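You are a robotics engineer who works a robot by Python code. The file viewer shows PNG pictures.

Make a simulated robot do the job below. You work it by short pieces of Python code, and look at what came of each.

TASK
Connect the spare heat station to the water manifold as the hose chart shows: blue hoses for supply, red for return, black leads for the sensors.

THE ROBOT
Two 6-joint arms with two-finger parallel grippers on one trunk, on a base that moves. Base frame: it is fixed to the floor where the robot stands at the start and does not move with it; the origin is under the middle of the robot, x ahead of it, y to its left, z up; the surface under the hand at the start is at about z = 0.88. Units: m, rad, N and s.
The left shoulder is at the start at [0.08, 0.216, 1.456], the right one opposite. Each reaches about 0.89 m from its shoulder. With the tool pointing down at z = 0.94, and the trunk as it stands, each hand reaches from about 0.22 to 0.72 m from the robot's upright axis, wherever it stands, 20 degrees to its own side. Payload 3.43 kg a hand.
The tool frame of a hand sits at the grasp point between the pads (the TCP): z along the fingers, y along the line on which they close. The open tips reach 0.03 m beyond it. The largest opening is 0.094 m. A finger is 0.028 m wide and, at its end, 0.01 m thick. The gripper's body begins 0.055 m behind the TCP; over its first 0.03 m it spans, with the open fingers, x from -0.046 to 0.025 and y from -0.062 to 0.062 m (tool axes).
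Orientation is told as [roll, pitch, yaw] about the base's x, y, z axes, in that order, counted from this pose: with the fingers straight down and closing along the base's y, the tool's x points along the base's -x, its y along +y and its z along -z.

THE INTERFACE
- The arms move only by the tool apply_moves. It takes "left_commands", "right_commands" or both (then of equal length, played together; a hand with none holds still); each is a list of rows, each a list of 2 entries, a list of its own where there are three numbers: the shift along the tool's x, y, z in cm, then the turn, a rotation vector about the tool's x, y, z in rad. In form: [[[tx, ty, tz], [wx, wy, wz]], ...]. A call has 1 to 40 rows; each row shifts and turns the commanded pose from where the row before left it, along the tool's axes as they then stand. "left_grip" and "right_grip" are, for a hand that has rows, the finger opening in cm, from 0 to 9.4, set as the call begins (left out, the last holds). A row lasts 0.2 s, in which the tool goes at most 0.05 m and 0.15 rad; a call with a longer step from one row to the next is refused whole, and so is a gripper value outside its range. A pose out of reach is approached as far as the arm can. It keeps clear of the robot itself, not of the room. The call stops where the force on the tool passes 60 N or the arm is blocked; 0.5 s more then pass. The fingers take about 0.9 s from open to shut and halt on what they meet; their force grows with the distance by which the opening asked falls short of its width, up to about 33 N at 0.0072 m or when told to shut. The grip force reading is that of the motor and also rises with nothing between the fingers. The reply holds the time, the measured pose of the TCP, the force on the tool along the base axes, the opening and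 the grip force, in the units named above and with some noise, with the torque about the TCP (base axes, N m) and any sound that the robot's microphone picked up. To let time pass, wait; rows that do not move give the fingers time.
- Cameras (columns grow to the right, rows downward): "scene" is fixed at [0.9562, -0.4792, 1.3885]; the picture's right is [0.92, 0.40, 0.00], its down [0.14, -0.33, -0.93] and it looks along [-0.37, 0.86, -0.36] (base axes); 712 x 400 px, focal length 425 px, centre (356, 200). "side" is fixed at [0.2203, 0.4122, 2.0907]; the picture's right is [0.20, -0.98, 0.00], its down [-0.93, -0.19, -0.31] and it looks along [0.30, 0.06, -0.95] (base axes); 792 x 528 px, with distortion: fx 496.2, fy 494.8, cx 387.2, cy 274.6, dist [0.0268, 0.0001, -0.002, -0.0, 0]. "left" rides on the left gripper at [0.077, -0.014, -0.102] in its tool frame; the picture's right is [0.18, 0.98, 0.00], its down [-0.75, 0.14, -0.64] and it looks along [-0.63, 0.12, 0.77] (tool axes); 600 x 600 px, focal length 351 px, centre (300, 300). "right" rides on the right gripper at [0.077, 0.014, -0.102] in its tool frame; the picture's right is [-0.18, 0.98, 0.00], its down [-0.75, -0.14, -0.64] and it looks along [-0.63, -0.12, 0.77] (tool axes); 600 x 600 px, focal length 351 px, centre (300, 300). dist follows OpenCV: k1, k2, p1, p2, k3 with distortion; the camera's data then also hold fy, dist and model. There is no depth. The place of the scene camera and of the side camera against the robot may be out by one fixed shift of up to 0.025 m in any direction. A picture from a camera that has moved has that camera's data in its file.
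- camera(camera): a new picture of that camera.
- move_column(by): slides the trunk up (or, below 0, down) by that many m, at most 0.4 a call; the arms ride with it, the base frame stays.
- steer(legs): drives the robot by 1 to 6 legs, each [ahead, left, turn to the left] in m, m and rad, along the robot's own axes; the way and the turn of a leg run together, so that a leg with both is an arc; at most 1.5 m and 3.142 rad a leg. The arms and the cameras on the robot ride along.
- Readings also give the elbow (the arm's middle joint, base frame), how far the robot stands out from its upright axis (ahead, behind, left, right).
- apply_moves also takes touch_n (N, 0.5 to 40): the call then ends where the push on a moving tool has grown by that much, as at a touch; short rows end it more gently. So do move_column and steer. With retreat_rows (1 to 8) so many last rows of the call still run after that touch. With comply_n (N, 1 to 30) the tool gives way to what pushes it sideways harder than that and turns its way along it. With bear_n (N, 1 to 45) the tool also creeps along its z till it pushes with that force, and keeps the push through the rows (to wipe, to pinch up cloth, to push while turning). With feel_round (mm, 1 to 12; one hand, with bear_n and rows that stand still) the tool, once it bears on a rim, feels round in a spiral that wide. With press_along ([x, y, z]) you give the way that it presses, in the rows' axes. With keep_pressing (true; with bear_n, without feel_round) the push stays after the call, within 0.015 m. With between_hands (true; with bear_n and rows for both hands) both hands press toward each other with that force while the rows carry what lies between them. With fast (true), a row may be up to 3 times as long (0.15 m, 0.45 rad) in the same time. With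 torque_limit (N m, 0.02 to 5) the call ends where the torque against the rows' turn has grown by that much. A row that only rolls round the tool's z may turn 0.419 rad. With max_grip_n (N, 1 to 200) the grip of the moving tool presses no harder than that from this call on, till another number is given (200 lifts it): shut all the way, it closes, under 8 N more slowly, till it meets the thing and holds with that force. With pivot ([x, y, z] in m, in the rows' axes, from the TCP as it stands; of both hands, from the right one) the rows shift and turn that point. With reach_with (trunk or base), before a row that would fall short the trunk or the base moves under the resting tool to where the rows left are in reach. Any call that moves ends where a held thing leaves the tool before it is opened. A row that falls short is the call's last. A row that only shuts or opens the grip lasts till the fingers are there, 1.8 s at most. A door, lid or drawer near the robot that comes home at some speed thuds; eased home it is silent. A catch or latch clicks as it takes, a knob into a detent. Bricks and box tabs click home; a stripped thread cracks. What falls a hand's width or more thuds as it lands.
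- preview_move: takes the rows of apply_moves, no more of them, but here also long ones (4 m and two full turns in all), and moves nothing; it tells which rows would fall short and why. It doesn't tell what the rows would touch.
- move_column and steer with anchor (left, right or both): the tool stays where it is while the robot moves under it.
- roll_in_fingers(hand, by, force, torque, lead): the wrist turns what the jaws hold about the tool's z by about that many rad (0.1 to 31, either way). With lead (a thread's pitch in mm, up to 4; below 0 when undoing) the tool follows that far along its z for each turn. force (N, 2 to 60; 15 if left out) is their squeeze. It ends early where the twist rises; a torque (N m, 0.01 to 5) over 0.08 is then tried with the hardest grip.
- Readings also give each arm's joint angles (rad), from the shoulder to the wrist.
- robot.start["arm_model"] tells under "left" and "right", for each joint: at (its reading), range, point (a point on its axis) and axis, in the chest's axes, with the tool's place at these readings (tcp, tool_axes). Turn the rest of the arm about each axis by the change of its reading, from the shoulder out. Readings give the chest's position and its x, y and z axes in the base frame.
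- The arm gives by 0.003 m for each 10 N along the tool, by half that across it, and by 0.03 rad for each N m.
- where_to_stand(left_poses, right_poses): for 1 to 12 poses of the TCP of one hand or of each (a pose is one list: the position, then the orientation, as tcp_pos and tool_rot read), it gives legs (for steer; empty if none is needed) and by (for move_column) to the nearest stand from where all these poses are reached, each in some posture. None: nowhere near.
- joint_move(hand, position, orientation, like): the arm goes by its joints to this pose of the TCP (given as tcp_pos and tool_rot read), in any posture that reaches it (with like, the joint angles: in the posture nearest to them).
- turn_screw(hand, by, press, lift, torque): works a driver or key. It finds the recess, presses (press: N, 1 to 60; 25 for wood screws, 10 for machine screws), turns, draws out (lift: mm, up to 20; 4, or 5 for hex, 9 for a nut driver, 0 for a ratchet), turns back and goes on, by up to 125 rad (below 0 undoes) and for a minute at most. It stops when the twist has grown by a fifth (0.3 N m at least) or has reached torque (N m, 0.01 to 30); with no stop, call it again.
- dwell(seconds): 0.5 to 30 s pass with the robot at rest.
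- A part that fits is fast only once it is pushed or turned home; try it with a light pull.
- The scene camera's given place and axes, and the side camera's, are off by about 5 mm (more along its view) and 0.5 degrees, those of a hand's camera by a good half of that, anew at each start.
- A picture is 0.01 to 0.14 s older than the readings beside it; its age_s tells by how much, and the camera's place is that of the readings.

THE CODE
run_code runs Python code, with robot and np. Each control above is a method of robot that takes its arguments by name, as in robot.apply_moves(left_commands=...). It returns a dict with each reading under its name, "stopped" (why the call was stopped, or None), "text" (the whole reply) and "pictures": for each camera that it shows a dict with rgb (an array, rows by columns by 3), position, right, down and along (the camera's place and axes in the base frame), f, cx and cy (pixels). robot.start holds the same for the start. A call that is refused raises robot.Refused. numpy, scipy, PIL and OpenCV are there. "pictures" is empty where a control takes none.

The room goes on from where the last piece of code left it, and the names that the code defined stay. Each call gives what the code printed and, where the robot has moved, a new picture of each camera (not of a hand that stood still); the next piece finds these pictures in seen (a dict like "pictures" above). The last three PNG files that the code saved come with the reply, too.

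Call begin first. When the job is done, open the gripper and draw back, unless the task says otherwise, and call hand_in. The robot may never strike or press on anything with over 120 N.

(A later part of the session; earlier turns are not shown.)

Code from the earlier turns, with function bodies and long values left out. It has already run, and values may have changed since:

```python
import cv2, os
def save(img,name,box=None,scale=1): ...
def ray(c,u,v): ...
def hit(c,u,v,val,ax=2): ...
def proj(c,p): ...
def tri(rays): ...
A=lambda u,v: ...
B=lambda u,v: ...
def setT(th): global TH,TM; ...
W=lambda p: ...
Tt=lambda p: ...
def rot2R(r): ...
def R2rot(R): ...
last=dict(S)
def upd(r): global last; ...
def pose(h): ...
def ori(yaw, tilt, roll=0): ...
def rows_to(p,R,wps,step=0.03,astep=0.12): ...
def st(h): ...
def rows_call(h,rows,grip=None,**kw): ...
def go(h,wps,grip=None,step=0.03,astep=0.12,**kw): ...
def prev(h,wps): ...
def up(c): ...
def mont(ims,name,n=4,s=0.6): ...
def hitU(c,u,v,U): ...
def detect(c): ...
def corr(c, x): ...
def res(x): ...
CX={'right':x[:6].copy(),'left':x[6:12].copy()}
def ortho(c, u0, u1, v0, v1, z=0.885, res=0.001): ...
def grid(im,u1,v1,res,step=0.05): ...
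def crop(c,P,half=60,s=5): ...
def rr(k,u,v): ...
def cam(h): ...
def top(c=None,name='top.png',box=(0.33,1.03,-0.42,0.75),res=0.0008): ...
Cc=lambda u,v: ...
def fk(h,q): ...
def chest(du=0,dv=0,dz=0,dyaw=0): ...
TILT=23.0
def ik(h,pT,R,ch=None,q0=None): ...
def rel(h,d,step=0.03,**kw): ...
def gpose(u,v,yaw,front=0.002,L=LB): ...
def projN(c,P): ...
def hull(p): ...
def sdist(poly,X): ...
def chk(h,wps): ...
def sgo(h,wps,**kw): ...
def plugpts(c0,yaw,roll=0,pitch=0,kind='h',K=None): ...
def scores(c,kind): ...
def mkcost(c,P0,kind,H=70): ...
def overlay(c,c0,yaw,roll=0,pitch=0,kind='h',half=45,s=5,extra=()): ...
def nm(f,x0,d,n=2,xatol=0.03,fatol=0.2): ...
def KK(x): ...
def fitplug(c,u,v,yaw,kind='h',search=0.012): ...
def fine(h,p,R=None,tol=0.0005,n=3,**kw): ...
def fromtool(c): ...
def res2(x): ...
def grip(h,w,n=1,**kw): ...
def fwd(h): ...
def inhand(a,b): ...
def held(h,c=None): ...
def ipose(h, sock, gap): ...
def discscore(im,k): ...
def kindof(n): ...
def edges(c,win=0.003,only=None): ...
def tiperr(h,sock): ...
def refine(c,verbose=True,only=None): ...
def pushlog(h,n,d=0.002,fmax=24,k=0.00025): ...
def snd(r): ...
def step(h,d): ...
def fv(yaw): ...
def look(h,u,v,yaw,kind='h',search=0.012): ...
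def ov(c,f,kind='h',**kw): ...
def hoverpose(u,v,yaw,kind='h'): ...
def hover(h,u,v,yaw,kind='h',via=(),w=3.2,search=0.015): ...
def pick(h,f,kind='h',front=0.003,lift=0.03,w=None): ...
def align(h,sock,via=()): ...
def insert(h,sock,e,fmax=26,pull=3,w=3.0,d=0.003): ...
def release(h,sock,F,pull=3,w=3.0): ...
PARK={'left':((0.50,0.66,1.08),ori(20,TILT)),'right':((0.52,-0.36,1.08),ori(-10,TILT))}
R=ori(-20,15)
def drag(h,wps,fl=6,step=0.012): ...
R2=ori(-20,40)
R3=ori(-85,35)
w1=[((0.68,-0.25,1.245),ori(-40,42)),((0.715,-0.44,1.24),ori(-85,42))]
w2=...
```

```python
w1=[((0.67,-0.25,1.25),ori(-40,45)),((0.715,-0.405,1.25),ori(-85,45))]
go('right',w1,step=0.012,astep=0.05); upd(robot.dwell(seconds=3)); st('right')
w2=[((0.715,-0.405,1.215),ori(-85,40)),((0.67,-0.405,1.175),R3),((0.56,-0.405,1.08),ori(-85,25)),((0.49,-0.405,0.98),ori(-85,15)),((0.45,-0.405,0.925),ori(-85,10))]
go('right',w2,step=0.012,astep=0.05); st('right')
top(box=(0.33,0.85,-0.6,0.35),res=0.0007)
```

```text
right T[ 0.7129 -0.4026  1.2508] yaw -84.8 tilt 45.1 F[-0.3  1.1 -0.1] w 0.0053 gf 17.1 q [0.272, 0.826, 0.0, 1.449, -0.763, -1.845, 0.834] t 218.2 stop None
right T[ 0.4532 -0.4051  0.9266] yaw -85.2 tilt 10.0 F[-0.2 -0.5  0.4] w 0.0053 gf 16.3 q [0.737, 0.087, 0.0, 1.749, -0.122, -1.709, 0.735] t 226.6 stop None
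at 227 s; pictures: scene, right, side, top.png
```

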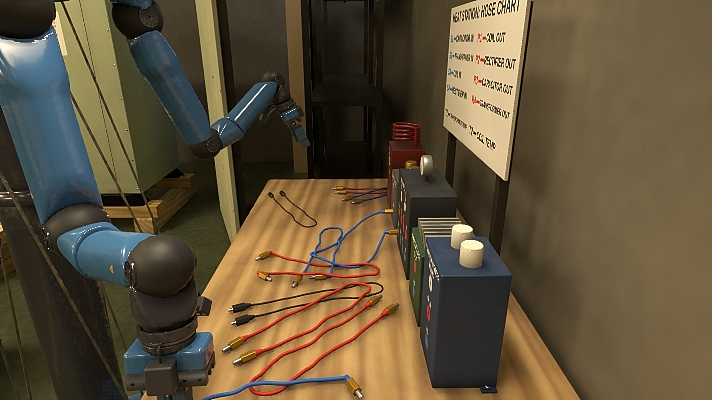

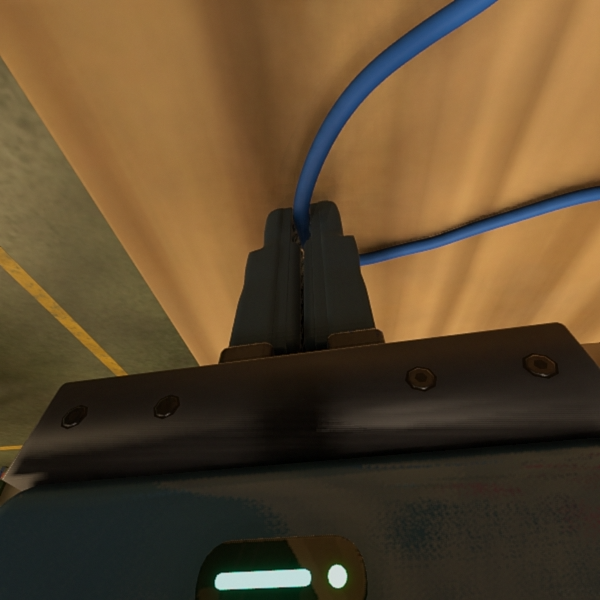

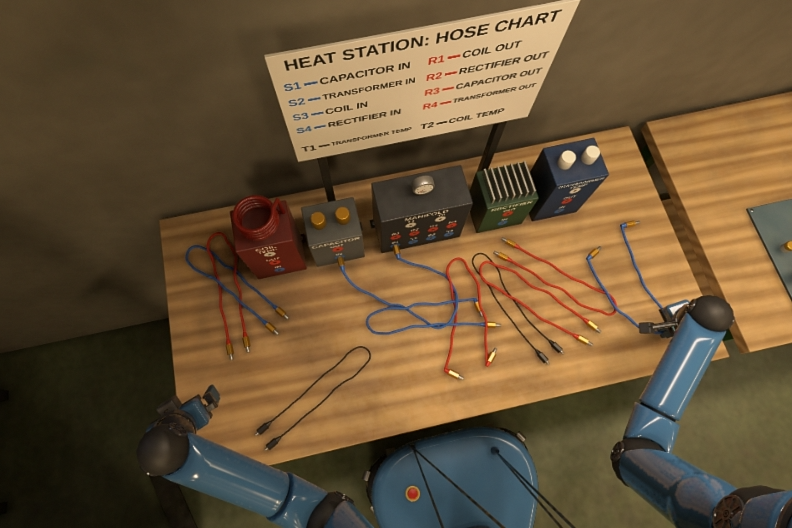

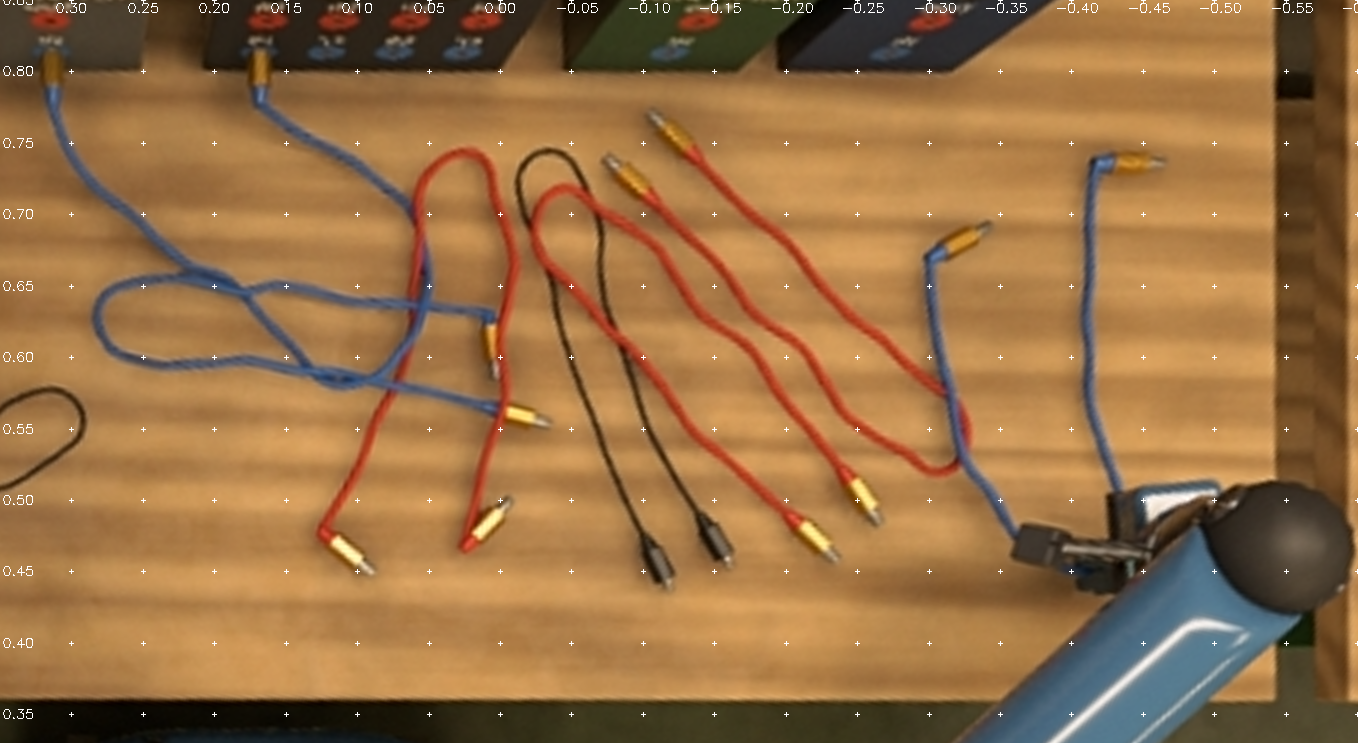

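```python
go('right',[((0.405,-0.405,0.918),ori(-85,10))],step=0.008)
grip('right',2.4,max_grip_n=200); rel('right',[0,0,0.08],step=0.02)
sgo('right',[((0.48,-0.46,1.05),ori(-50,TILT))])
top(box=(0.33,0.85,-0.6,0.35),res=0.0007)
```

```text
at 233 s; pictures: scene, right, side, top.png
```

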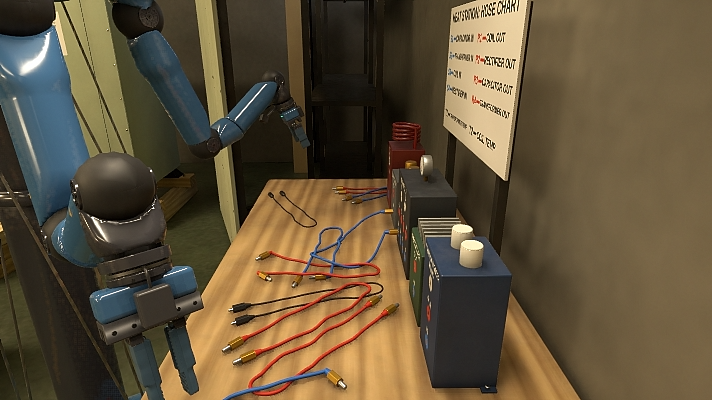

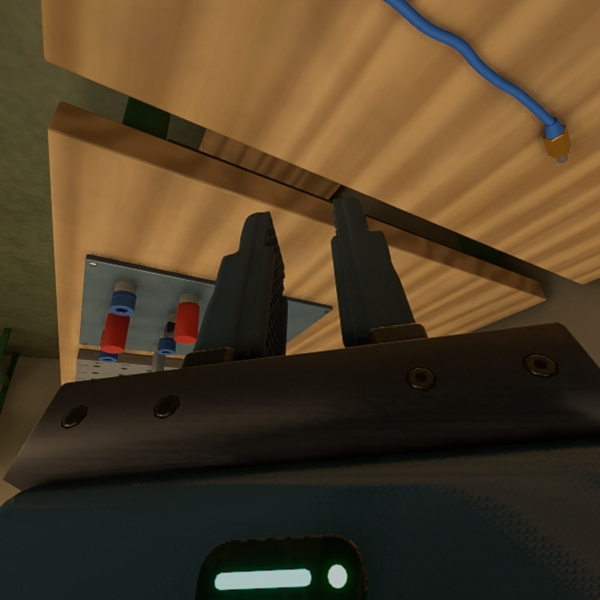

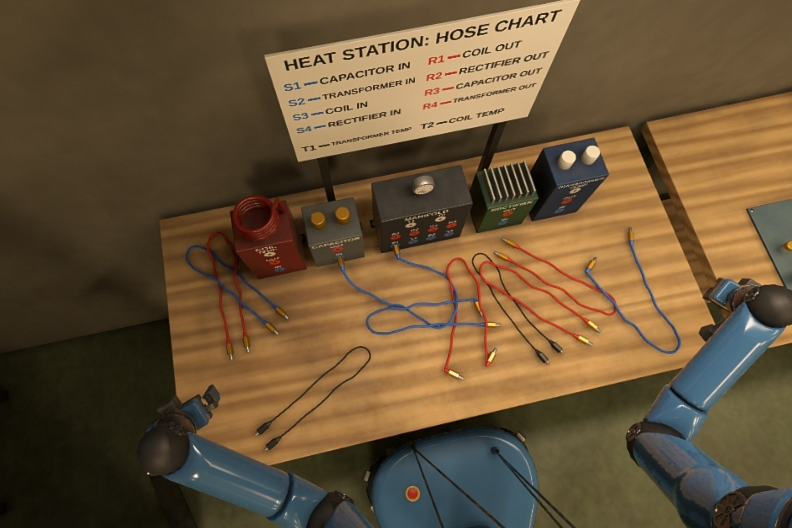

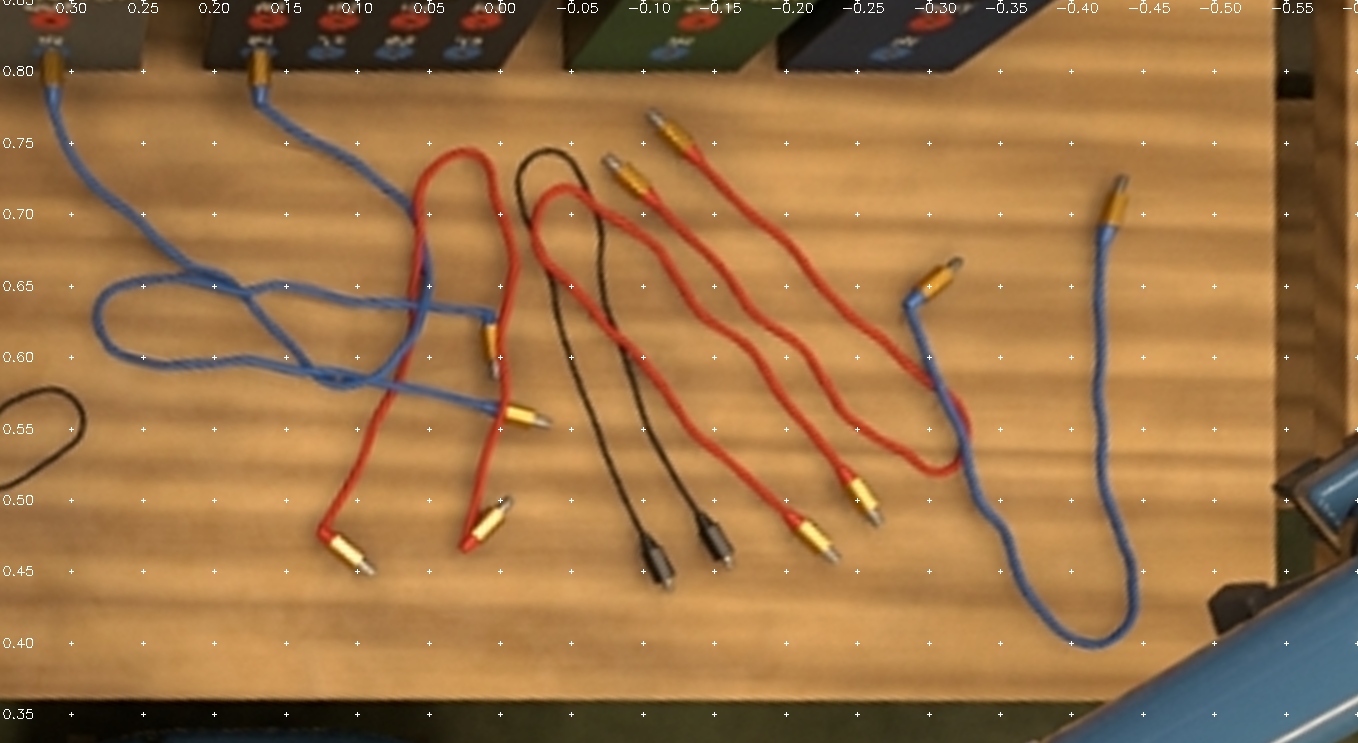

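```python
def hosegrab(h,u,v,yaw,tilt=5,w=2.4,via=(),zmin=None,force=15):
    R=ori(yaw,tilt); t=np.radians(tilt); p=np.array([u,v,0])-fv(yaw)*0.024*np.sin(t); p[2]=0.883+0.026*np.cos(t)+0.0135*np.sin(t)
    sgo(h,list(via)+[(p+[0,0,0.06],R),(p+[0,0,0.022],R)],grip=w,step=0.025); upd(robot.dwell(seconds=0.5))
    c0=cam(h)
    if zmin: go(h,[(p+[0,0,zmin],R)],step=0.004,touch_n=3)
    else:
        go(h,[(p+[0,0,-0.002],R)],step=0.003,touch_n=3); rel(h,[0,0,0.0006])
    c1=cam(h); grip(h,0,max_grip_n=force); st(h); c2=cam(h)
    save(np.hstack([cv2.resize(up(k)[280:520,180:420],None,fx=2,fy=2) for k in(c0,c1,c2)]),'a.png')
    return 0.003<last[h+'_width']<0.0075
ok=hosegrab('left',0.627,0.281,0,via=[((0.58,0.40,1.02),ori(0,12))])
if ok:
    drag('left',[((0.622,0.31,0.94),ori(0,8)),((0.61,0.52,0.96),ori(0,10))]); st('left'); top(box=(0.33,0.85,-0.2,0.75),res=0.0007)
```

```text
STOP stopped in row 9 (left hand): the force on the tool changed by as much as was asked; the commanded pose now lies on the row's line, as far along as the tool got
left T[0.6267 0.2816 0.9114] yaw -0.0 tilt 5.0 F[-0.1 -0.5  0.4] w 0.0058 gf 14.9 q [-0.089, 0.267, 0.0, 1.477, -0.005, -1.658, 0.079] t 242.1 stop None
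left T[0.6077 0.5215 0.9638] yaw 0.2 tilt 10.1 F[ 0.  -0.7 -0.2] w 0.0058 gf 15.1 q [0.447, 0.311, 0.0, 1.569, 0.073, -1.719, -0.436] t 248.8 stop None
at 249 s; pictures: scene, left, side, a.png, top.png
```

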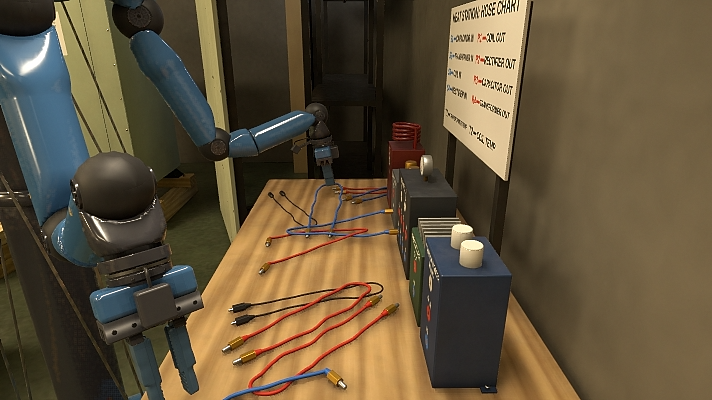

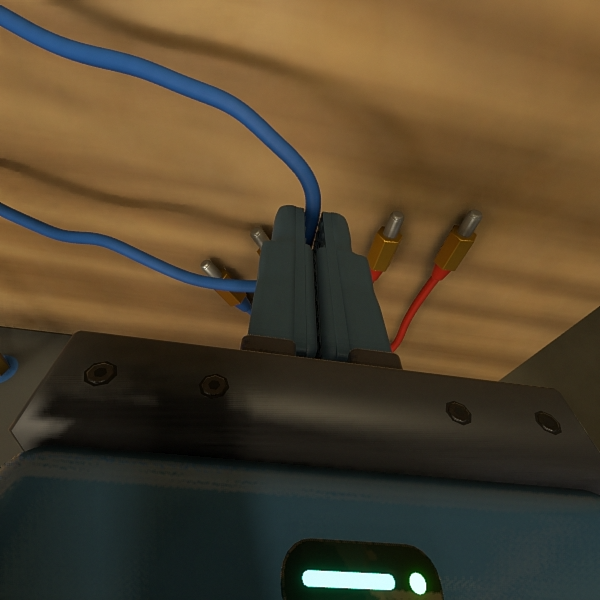

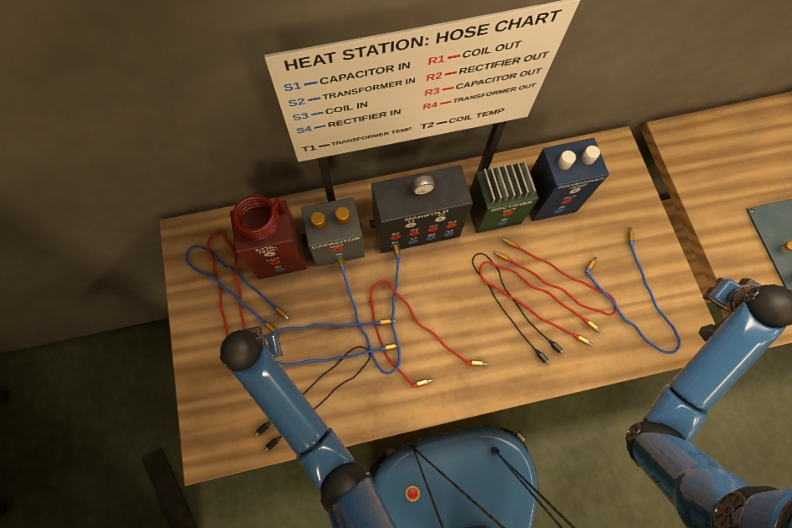

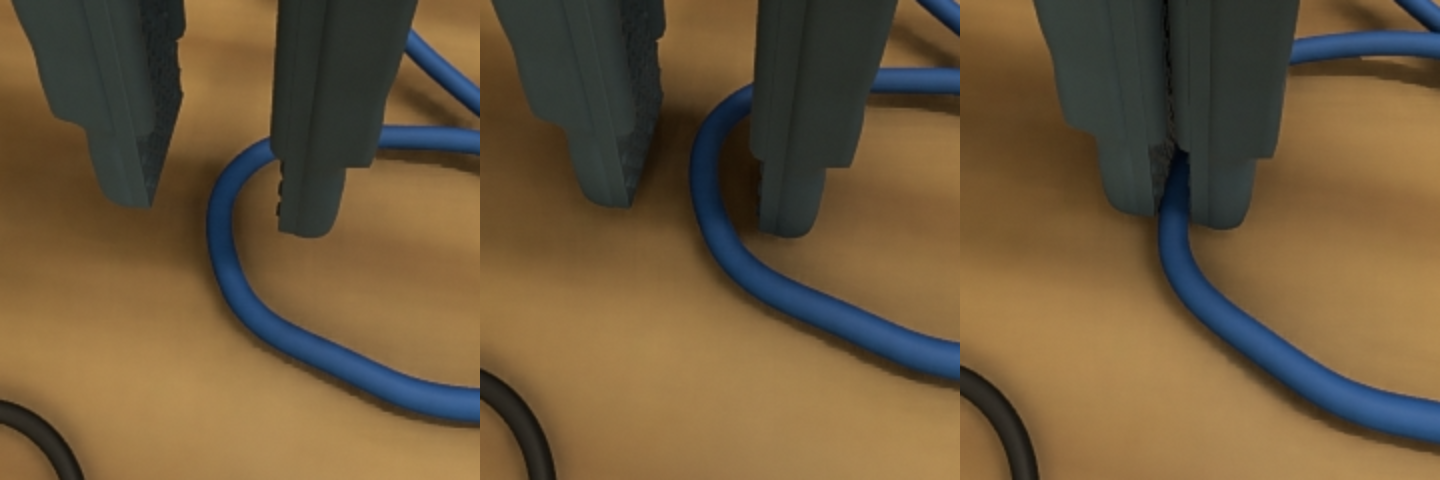

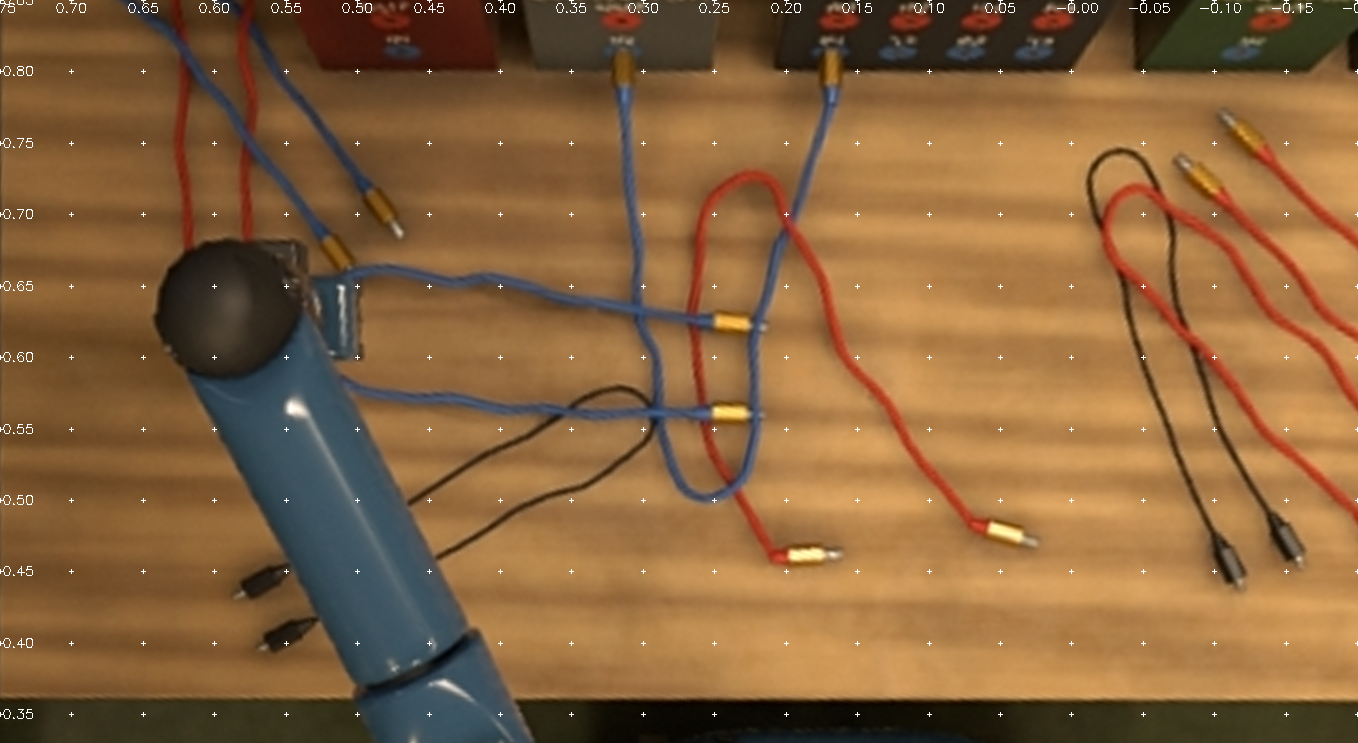

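```python
w1=[((0.61,0.52,1.08),ori(0,20)),((0.62,0.45,1.26),ori(0,50))]
w2=[((0.66,0.25,1.26),ori(-45,50)),((0.715,0.04,1.26),ori(-85,50))]
print(prev('left',w1+w2))
if 'every row' in prev('left',w1+w2):
    drag('left',w1); go('left',w2,step=0.012,astep=0.05); upd(robot.dwell(seconds=6)); st('left')
```

```text
every row is in reach
left T[0.7144 0.0407 1.2581] yaw -84.7 tilt 49.8 F[ 0.1 -0.3 -1.1] w 0.0057 gf 14.8 q [-0.229, 0.808, 0.0, 1.466, 0.846, -1.81, -0.841] t 271.7 stop None
at 272 s; pictures: scene, left, side
```

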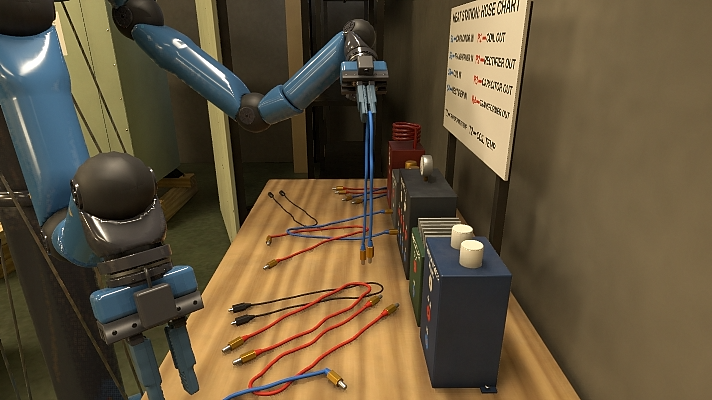

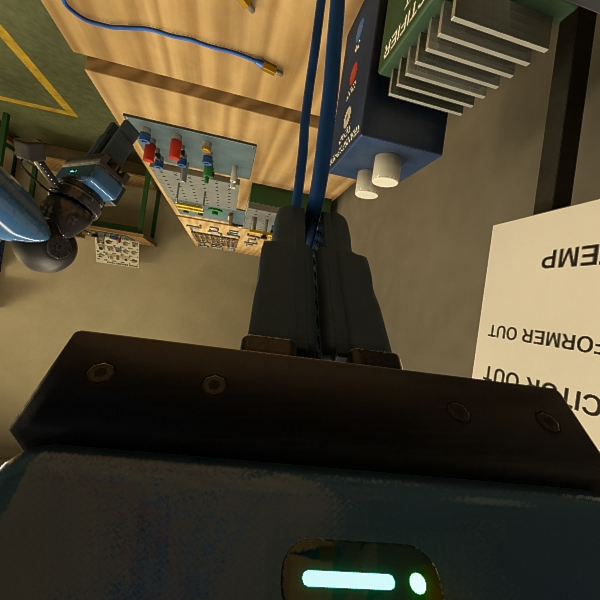

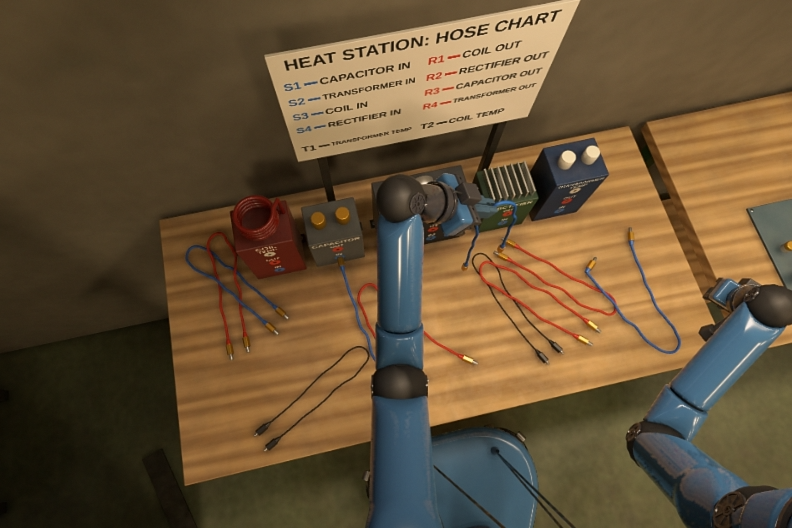

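```python
cs_=corr(seen['side'],CX['side'])
for a,b in[((465,266),(371,249)),((502,247),(363,255))]:
    P,e=tri([ray(cs_,*a),ray(seen['scene'],*b)]); print(Tt(P),e)
for a,b in[((465,266),(363,255)),((502,247),(371,249))]:
    P,e=tri([ray(cs_,*a),ray(seen['scene'],*b)]); print(Tt(P),e)
for i in range(4):
    print(Tt(hit(cs_,465,266,0.93+0.01*i)),Tt(hit(cs_,502,247,0.93+0.01*i)))
```

```text
[0.7123 0.0221 0.9448] [0.00934008111657957, 0.009340081116579645]
[ 0.709  -0.067   0.9831] [0.008679322952629737, 0.008679322952629805]
[0.7044 0.0193 0.9344] [0.0011270665551395991, 0.0011270665551394593]
[ 0.716  -0.0639  0.9919] [0.0007638661972322204, 0.000763866197232364]
[0.7068 0.0183 0.93  ] [ 0.7345 -0.0844  0.93  ]
[0.704  0.0207 0.94  ] [ 0.7314 -0.0811  0.94  ]
[0.7011 0.0231 0.95  ] [ 0.7283 -0.0778  0.95  ]
[0.6982 0.0256 0.96  ] [ 0.7252 -0.0745  0.96  ]
at 272 s; pictures: none, as the robot has not moved
```

```python
go('left',[((0.735,0.115,1.26),ori(-85,50))],step=0.006); upd(robot.dwell(seconds=5))
w2=[((0.735,0.11,1.20),ori(-85,42)),((0.69,0.10,1.15),ori(-85,35)),((0.58,0.09,1.065),ori(-85,25)),((0.50,0.085,0.98),ori(-85,15)),((0.45,0.085,0.935),ori(-85,10)),((0.42,0.085,0.92),ori(-85,10))]
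sgo('left',w2,step=0.012,astep=0.05); st('left')
grip('left',2.4,max_grip_n=200); rel('left',[0,0,0.08],step=0.02)
sgo('left',[((0.50,0.35,1.05),ori(-30,TILT)),PARK['left']])
top(box=(0.33,0.85,-0.5,0.45),res=0.0007)
```

```text
left T[0.4202 0.0845 0.9177] yaw -84.8 tilt 10.4 F[-0.1 -0.3 -0.4] w 0.0058 gf 15.2 q [-0.663, -0.077, 0.0, 1.911, 0.134, -1.709, -0.801] t 293.1 stop None
at 300 s; pictures: scene, left, side, top.png
```

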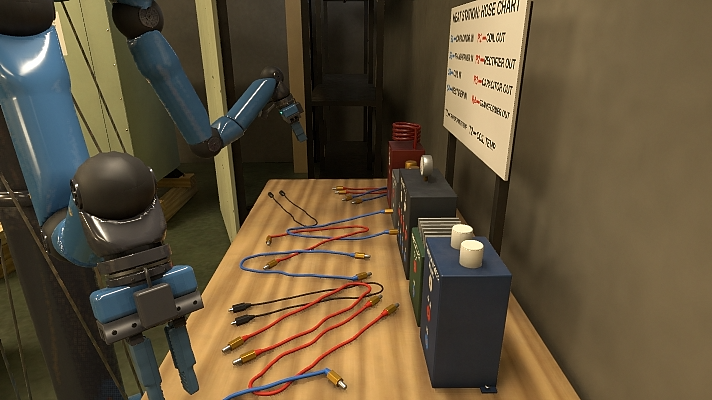

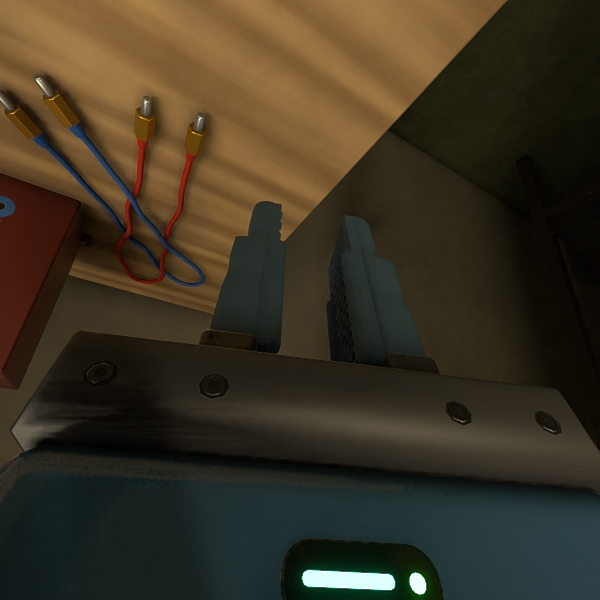

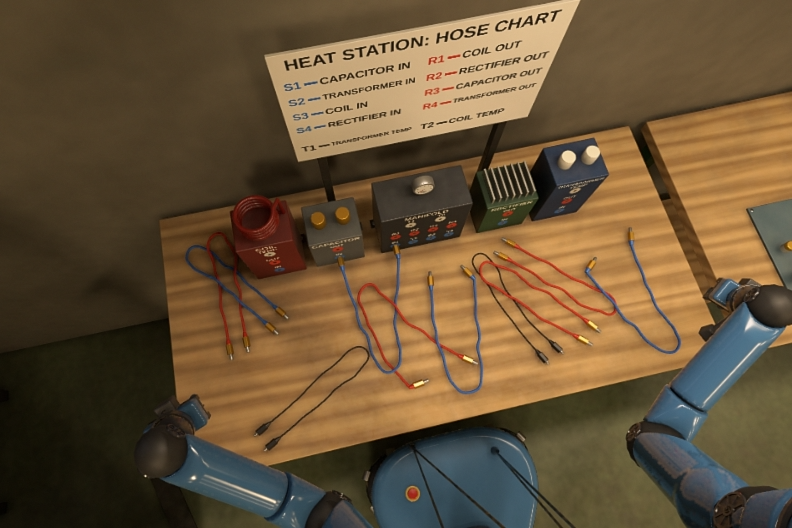

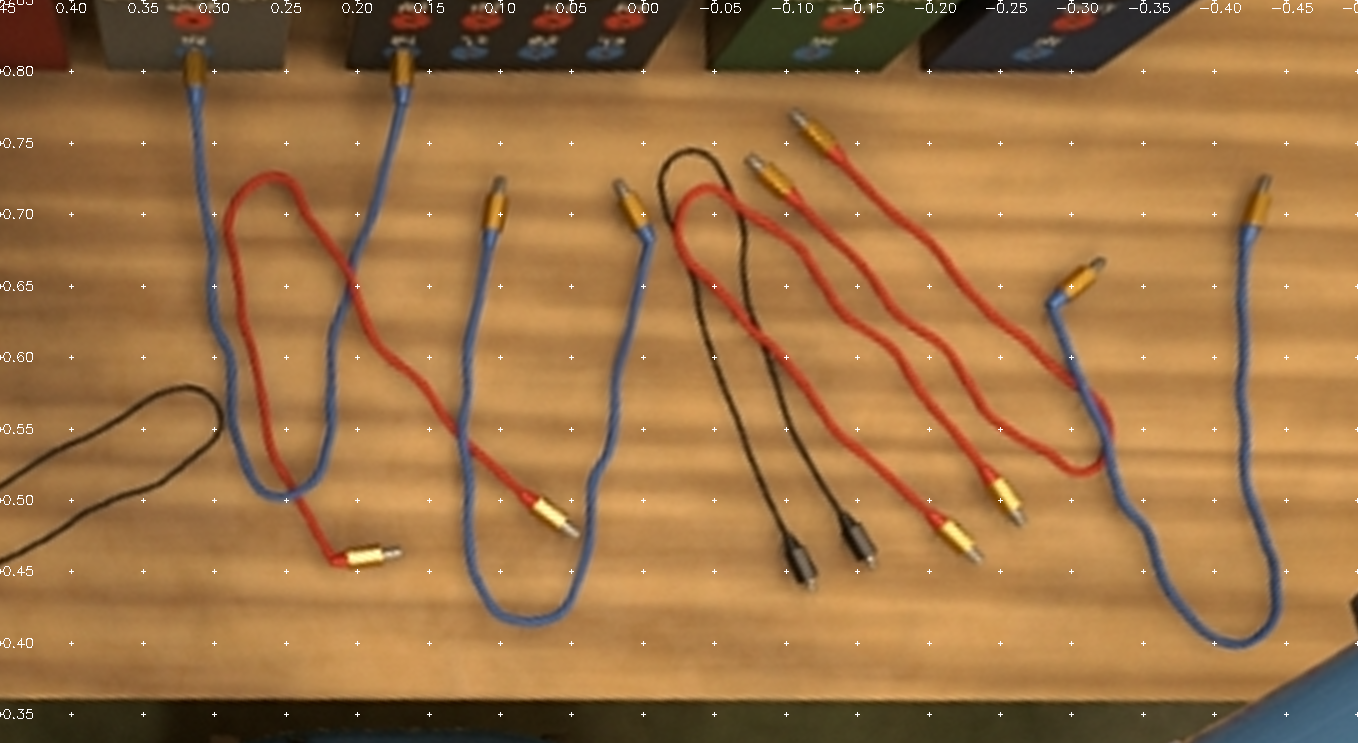

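```python
f=hover('right',0.705,0.008,27,via=[((0.58,-0.2,1.05),ori(0,TILT))])
if f[4]<-500 and pick('right',f):
    e=align('right','recI')
```

```text
right T[ 0.6701 -0.0104  0.9636] yaw 27.1 tilt 23.1 F[-0.1 -0.2  0. ] w 0.0315 gf 0.1 q [-0.143, 0.251, 0.0, 1.614, 0.12, -1.482, -0.311] t 304.1 stop None
fit [    0.7001     0.0043    28.1591   -25.5926 -1006.5009]
fit [    0.7007     0.0053    27.9851    29.5711 -1363.0625]
STOP stopped in row 5 (right hand): the force on the tool changed by as much as was asked; the commanded pose now lies on the row's line, as far along as the tool got
touch z 0.9207
early touch
at 308 s; pictures: scene, right, side, a.png
```

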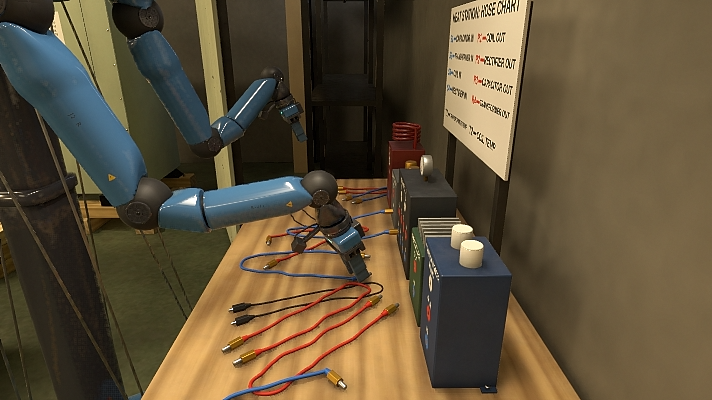

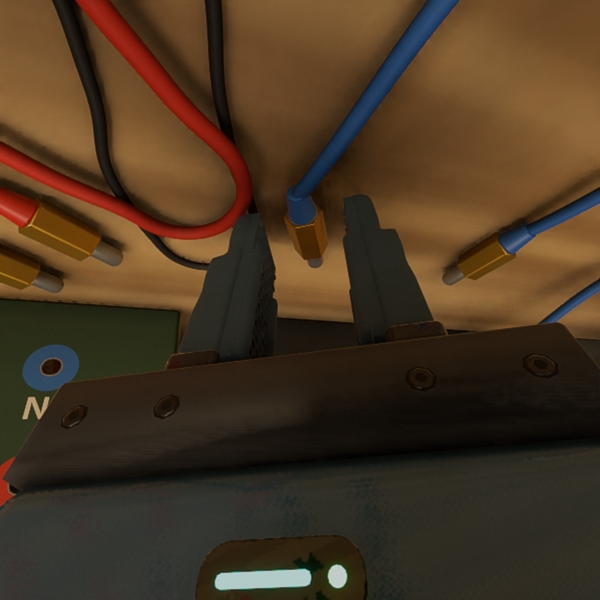

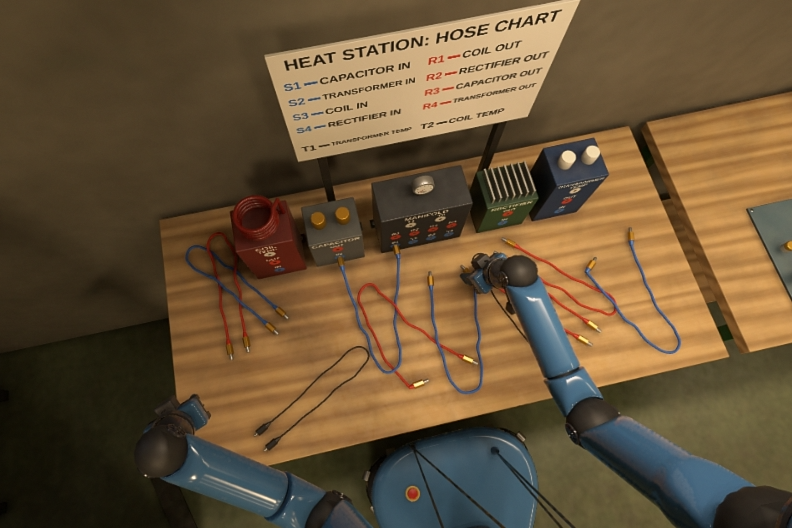

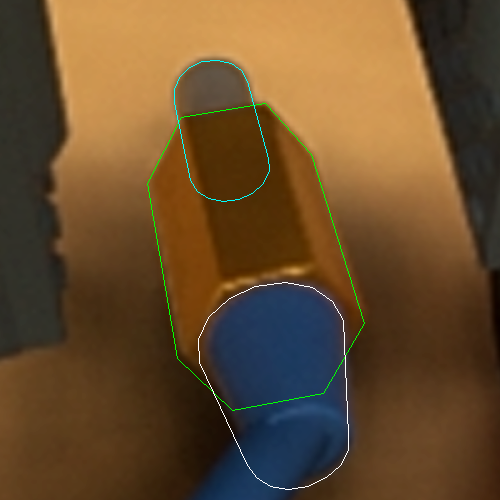

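```python
rel('right',[0,0,0.012],step=0.006)
if pick('right',(0.7007,0.0053,28.0),w=2.0):
    e=align('right','recI')
```

```text
fit [    0.6986     0.0058    27.8829    28.5901 -1244.975 ]
STOP stopped in row 8 (right hand): the force on the tool changed by as much as was asked; the commanded pose now lies on the row's line, as far along as the tool got
touch z 0.9157
early touch
at 313 s; pictures: scene, right, side, a.png
```

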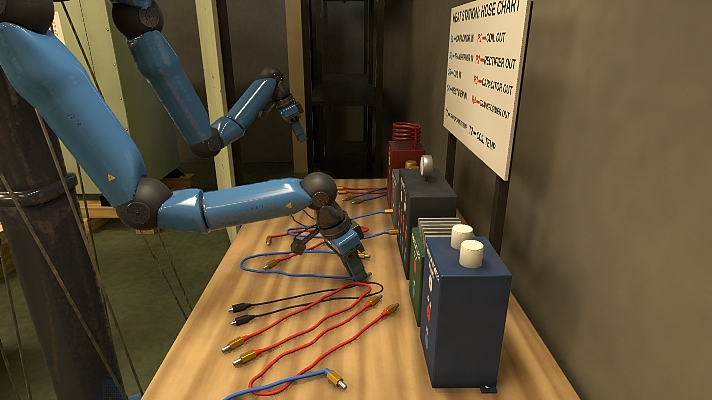

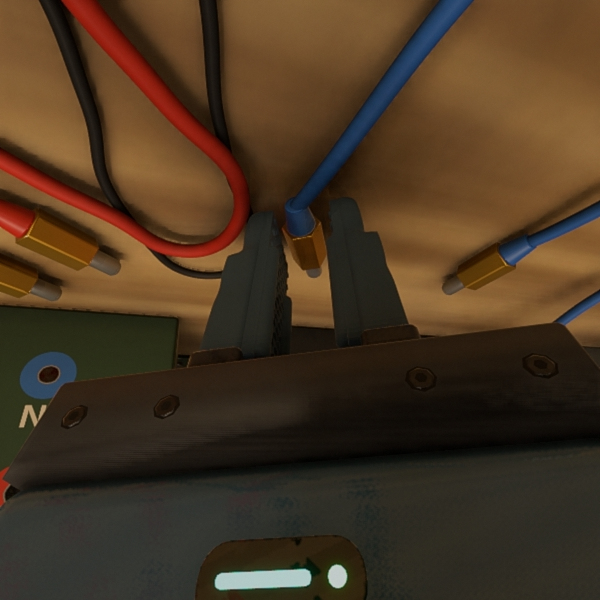

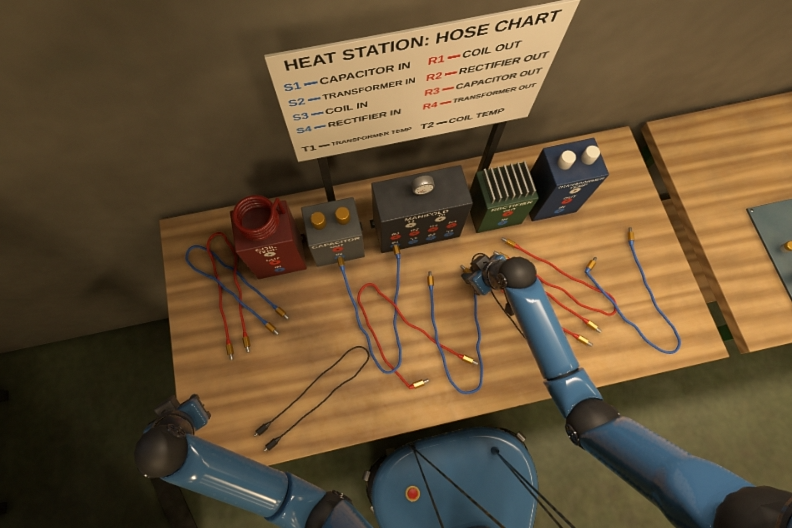

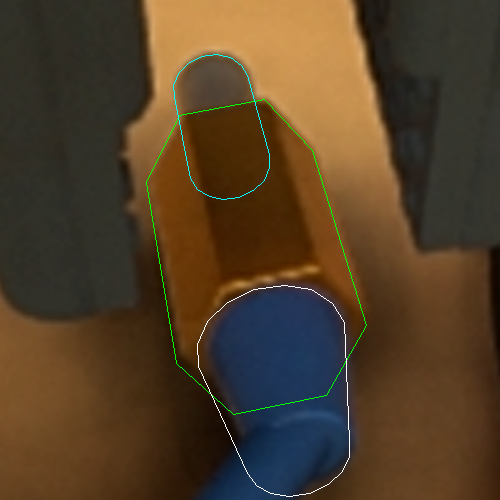

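```python
rel('right',[0,0,0.0012]); grip('right',0); st('right')
p,R=pose('right'); p=Tt(p)
go('right',[(p+[0,0.002,0.003],R),(p+[0,0.03,0.003],ori(10,TILT)),(p+[0,0.03,0.0],ori(10,TILT))],step=0.006)
grip('right',3.0); rel('right',[0,0,0.02],step=0.01)
q=Tt(pose('right')[0])+fv(10)*0.0141
f,c=look('right',q[0],q[1],10)
if f[4]<-500 and pick('right',f):
    e=align('right','recI')
```

```text
right T[ 0.6862 -0.0008  0.9191] yaw 27.9 tilt 23.4 F[-0.6  1.3  5.6] w 0.0046 gf 33.4 q [-0.157, 0.288, 0.0, 1.422, 0.122, -1.323, -0.332] t 314.1 stop None
fit [    0.711      0.0333     7.6253    28.8086 -1049.0106]
fit [    0.7107     0.0337     7.8095   -29.3559 -1220.9951]
STOP stopped in row 9 (right hand): the force on the tool changed by as much as was asked; the commanded pose now lies on the row's line, as far along as the tool got
touch z 0.9122
front margin mm 2.8 lateral -0.6 b -22.8 yaw 7.8
right T[0.6964 0.0315 0.9449] yaw 7.4 tilt 22.7 F[-0.3 -0.5  0.2] w 0.0146 gf 32.9 q [-0.279, 0.34, 0.0, 1.428, -0.061, -1.374, 0.159] t 325.6 stop None
right T[ 0.7441 -0.1069  0.9428] yaw 0.5 tilt 22.9 F[-0.8  0.  -0.3] w 0.0146 gf 33.2 q [-0.003, 0.422, 0.0, 1.293, -0.009, -1.316, 0.003] t 328.5 stop None
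refine [ 0.07 -0.51  0.37] [-0.25 -0.24 -0.03  0.03] {'recI': 18, 'trI': 47} rms 0.82
tip-socket mm [-18.15  -0.38  -2.45] yaw 0.4 pitch -0.1
refine [-0.83 -1.12  0.13] [ 0.03 -0.93 -0.02  0.02] {'recI': 11, 'trI': 48} rms 1.15
tip-socket mm [-5.19  0.5   0.96] yaw 0.4 pitch 0.0
at 330 s; pictures: scene, right, side, a.png, b.png
```

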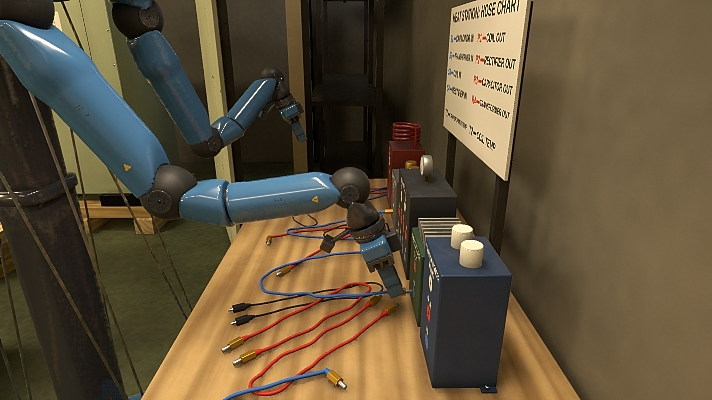

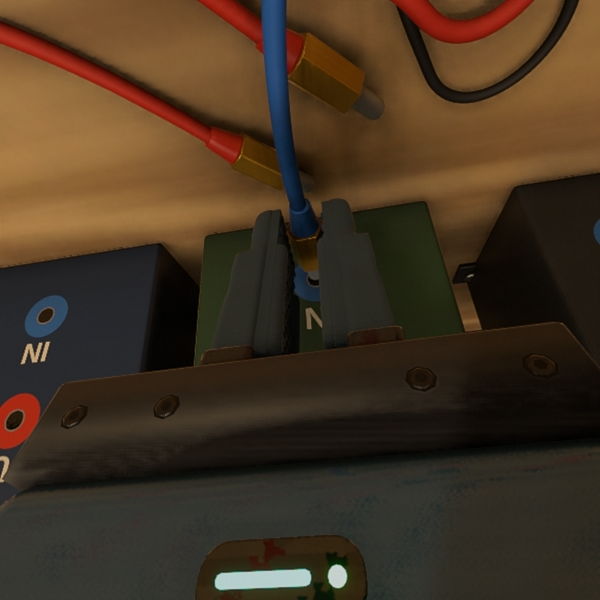

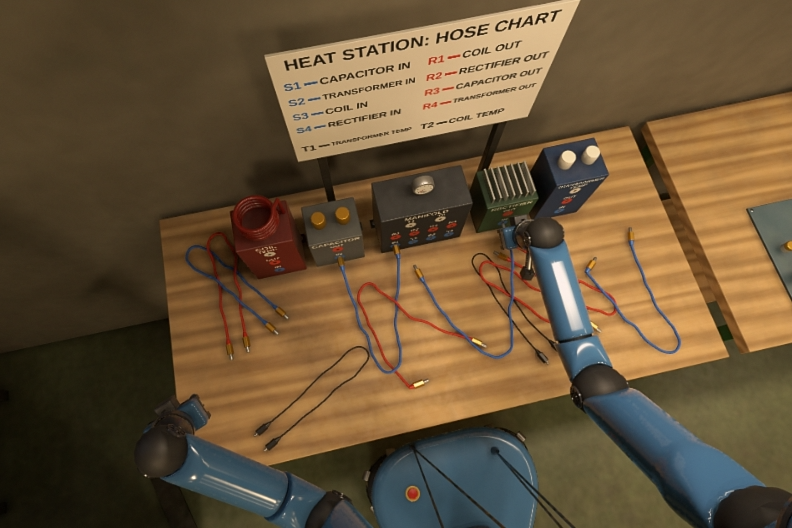

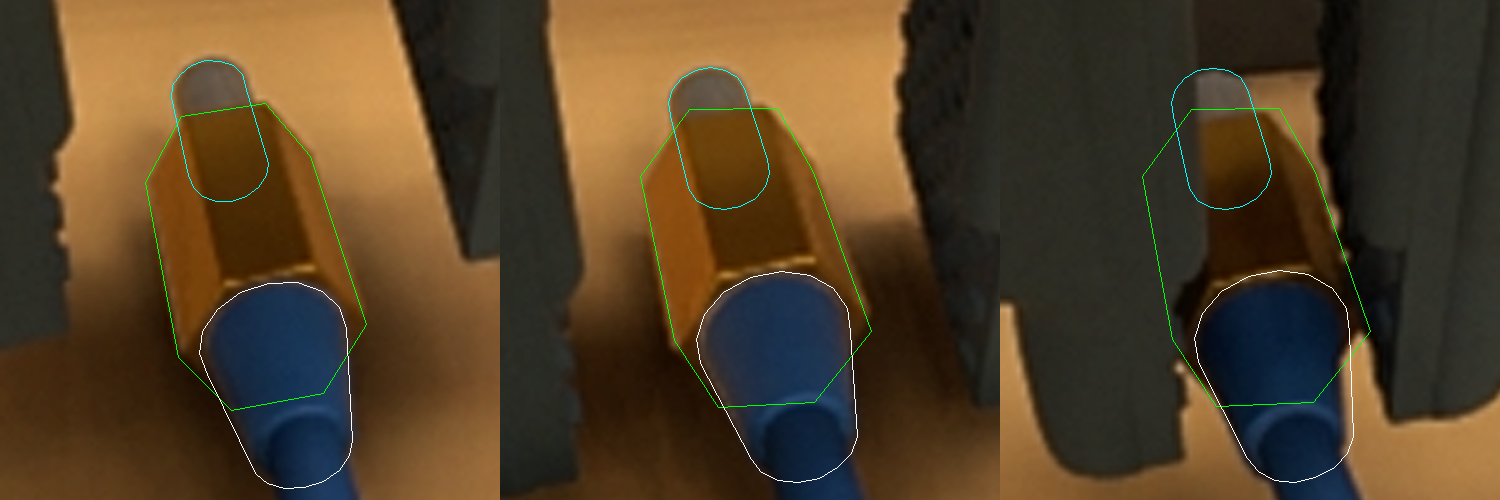

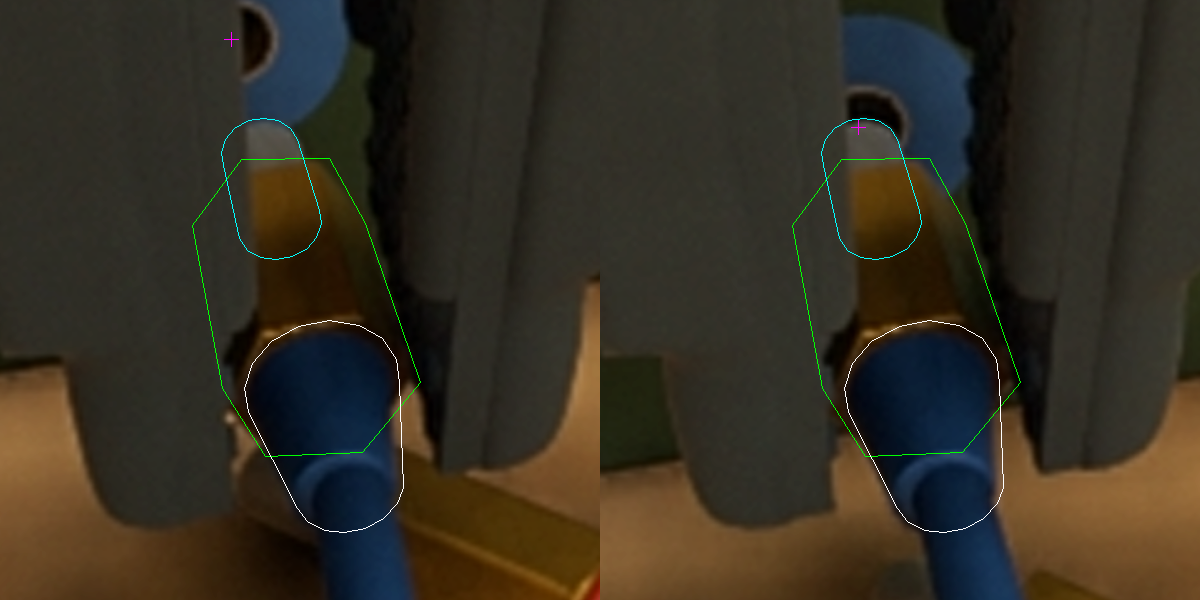

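```python
if insert('right','recI',np.array([-0.0052,0.0009,0.0002])):
    c=cam('side'); P1=Tt(hit(c,419,271,0.89)); print(P1)
    f=hover('right',P1[0],P1[1],22,via=[((0.72,-0.05,1.0),ori(10,TILT))])
```

```text
[ 0.7594 -0.1065  0.9463] [-0.2 -0.1 -0.2] [ 0.03 -0.   -0.01] 0.0146 []
  depth -2.4 [-2.   0.1  1.2] []
  depth 0.2 [-5.2  0.5  1.5] []
  depth 3.1 [-5.7  0.7  0.3] []
  depth 3.6 [-8.2  0.8 -0.2] []
  depth 4.1 [-11.9   1.    1.1] []
  depth 9.5 [-11.    0.5   0.8] ['heard: snap']
[ 0.7732 -0.1066  0.9471] [ 1.1  0.9 -1.4] [0.04 0.02 0.01] 0.0146 []
[ 0.7731 -0.1066  0.9471] [ 4.8  0.1 -2. ] [-0.01 -0.04  0.01] 0.0146 []
pull [ 4.8  0.1 -2. ] moved mm -0.4
[ 0.7732 -0.1066  0.9473] [ 0.3  0.6 -0.6] [ 0.01  0.02 -0.01] 0.0146 []
['capI', 'S1', 'recI']
[0.7312 0.1255 0.89  ]
right T[0.695  0.1098 0.9634] yaw 21.7 tilt 22.9 F[-0.1 -0.4 -0.4] w 0.0323 gf 0.0 q [-0.391, 0.408, 0.0, 1.381, -0.01, -1.389, 0.021] t 346.7 stop None
fit [    0.7255     0.1267    14.2072    25.108  -1030.6087]
at 347 s; pictures: scene, right, side, c.png, a.png
```

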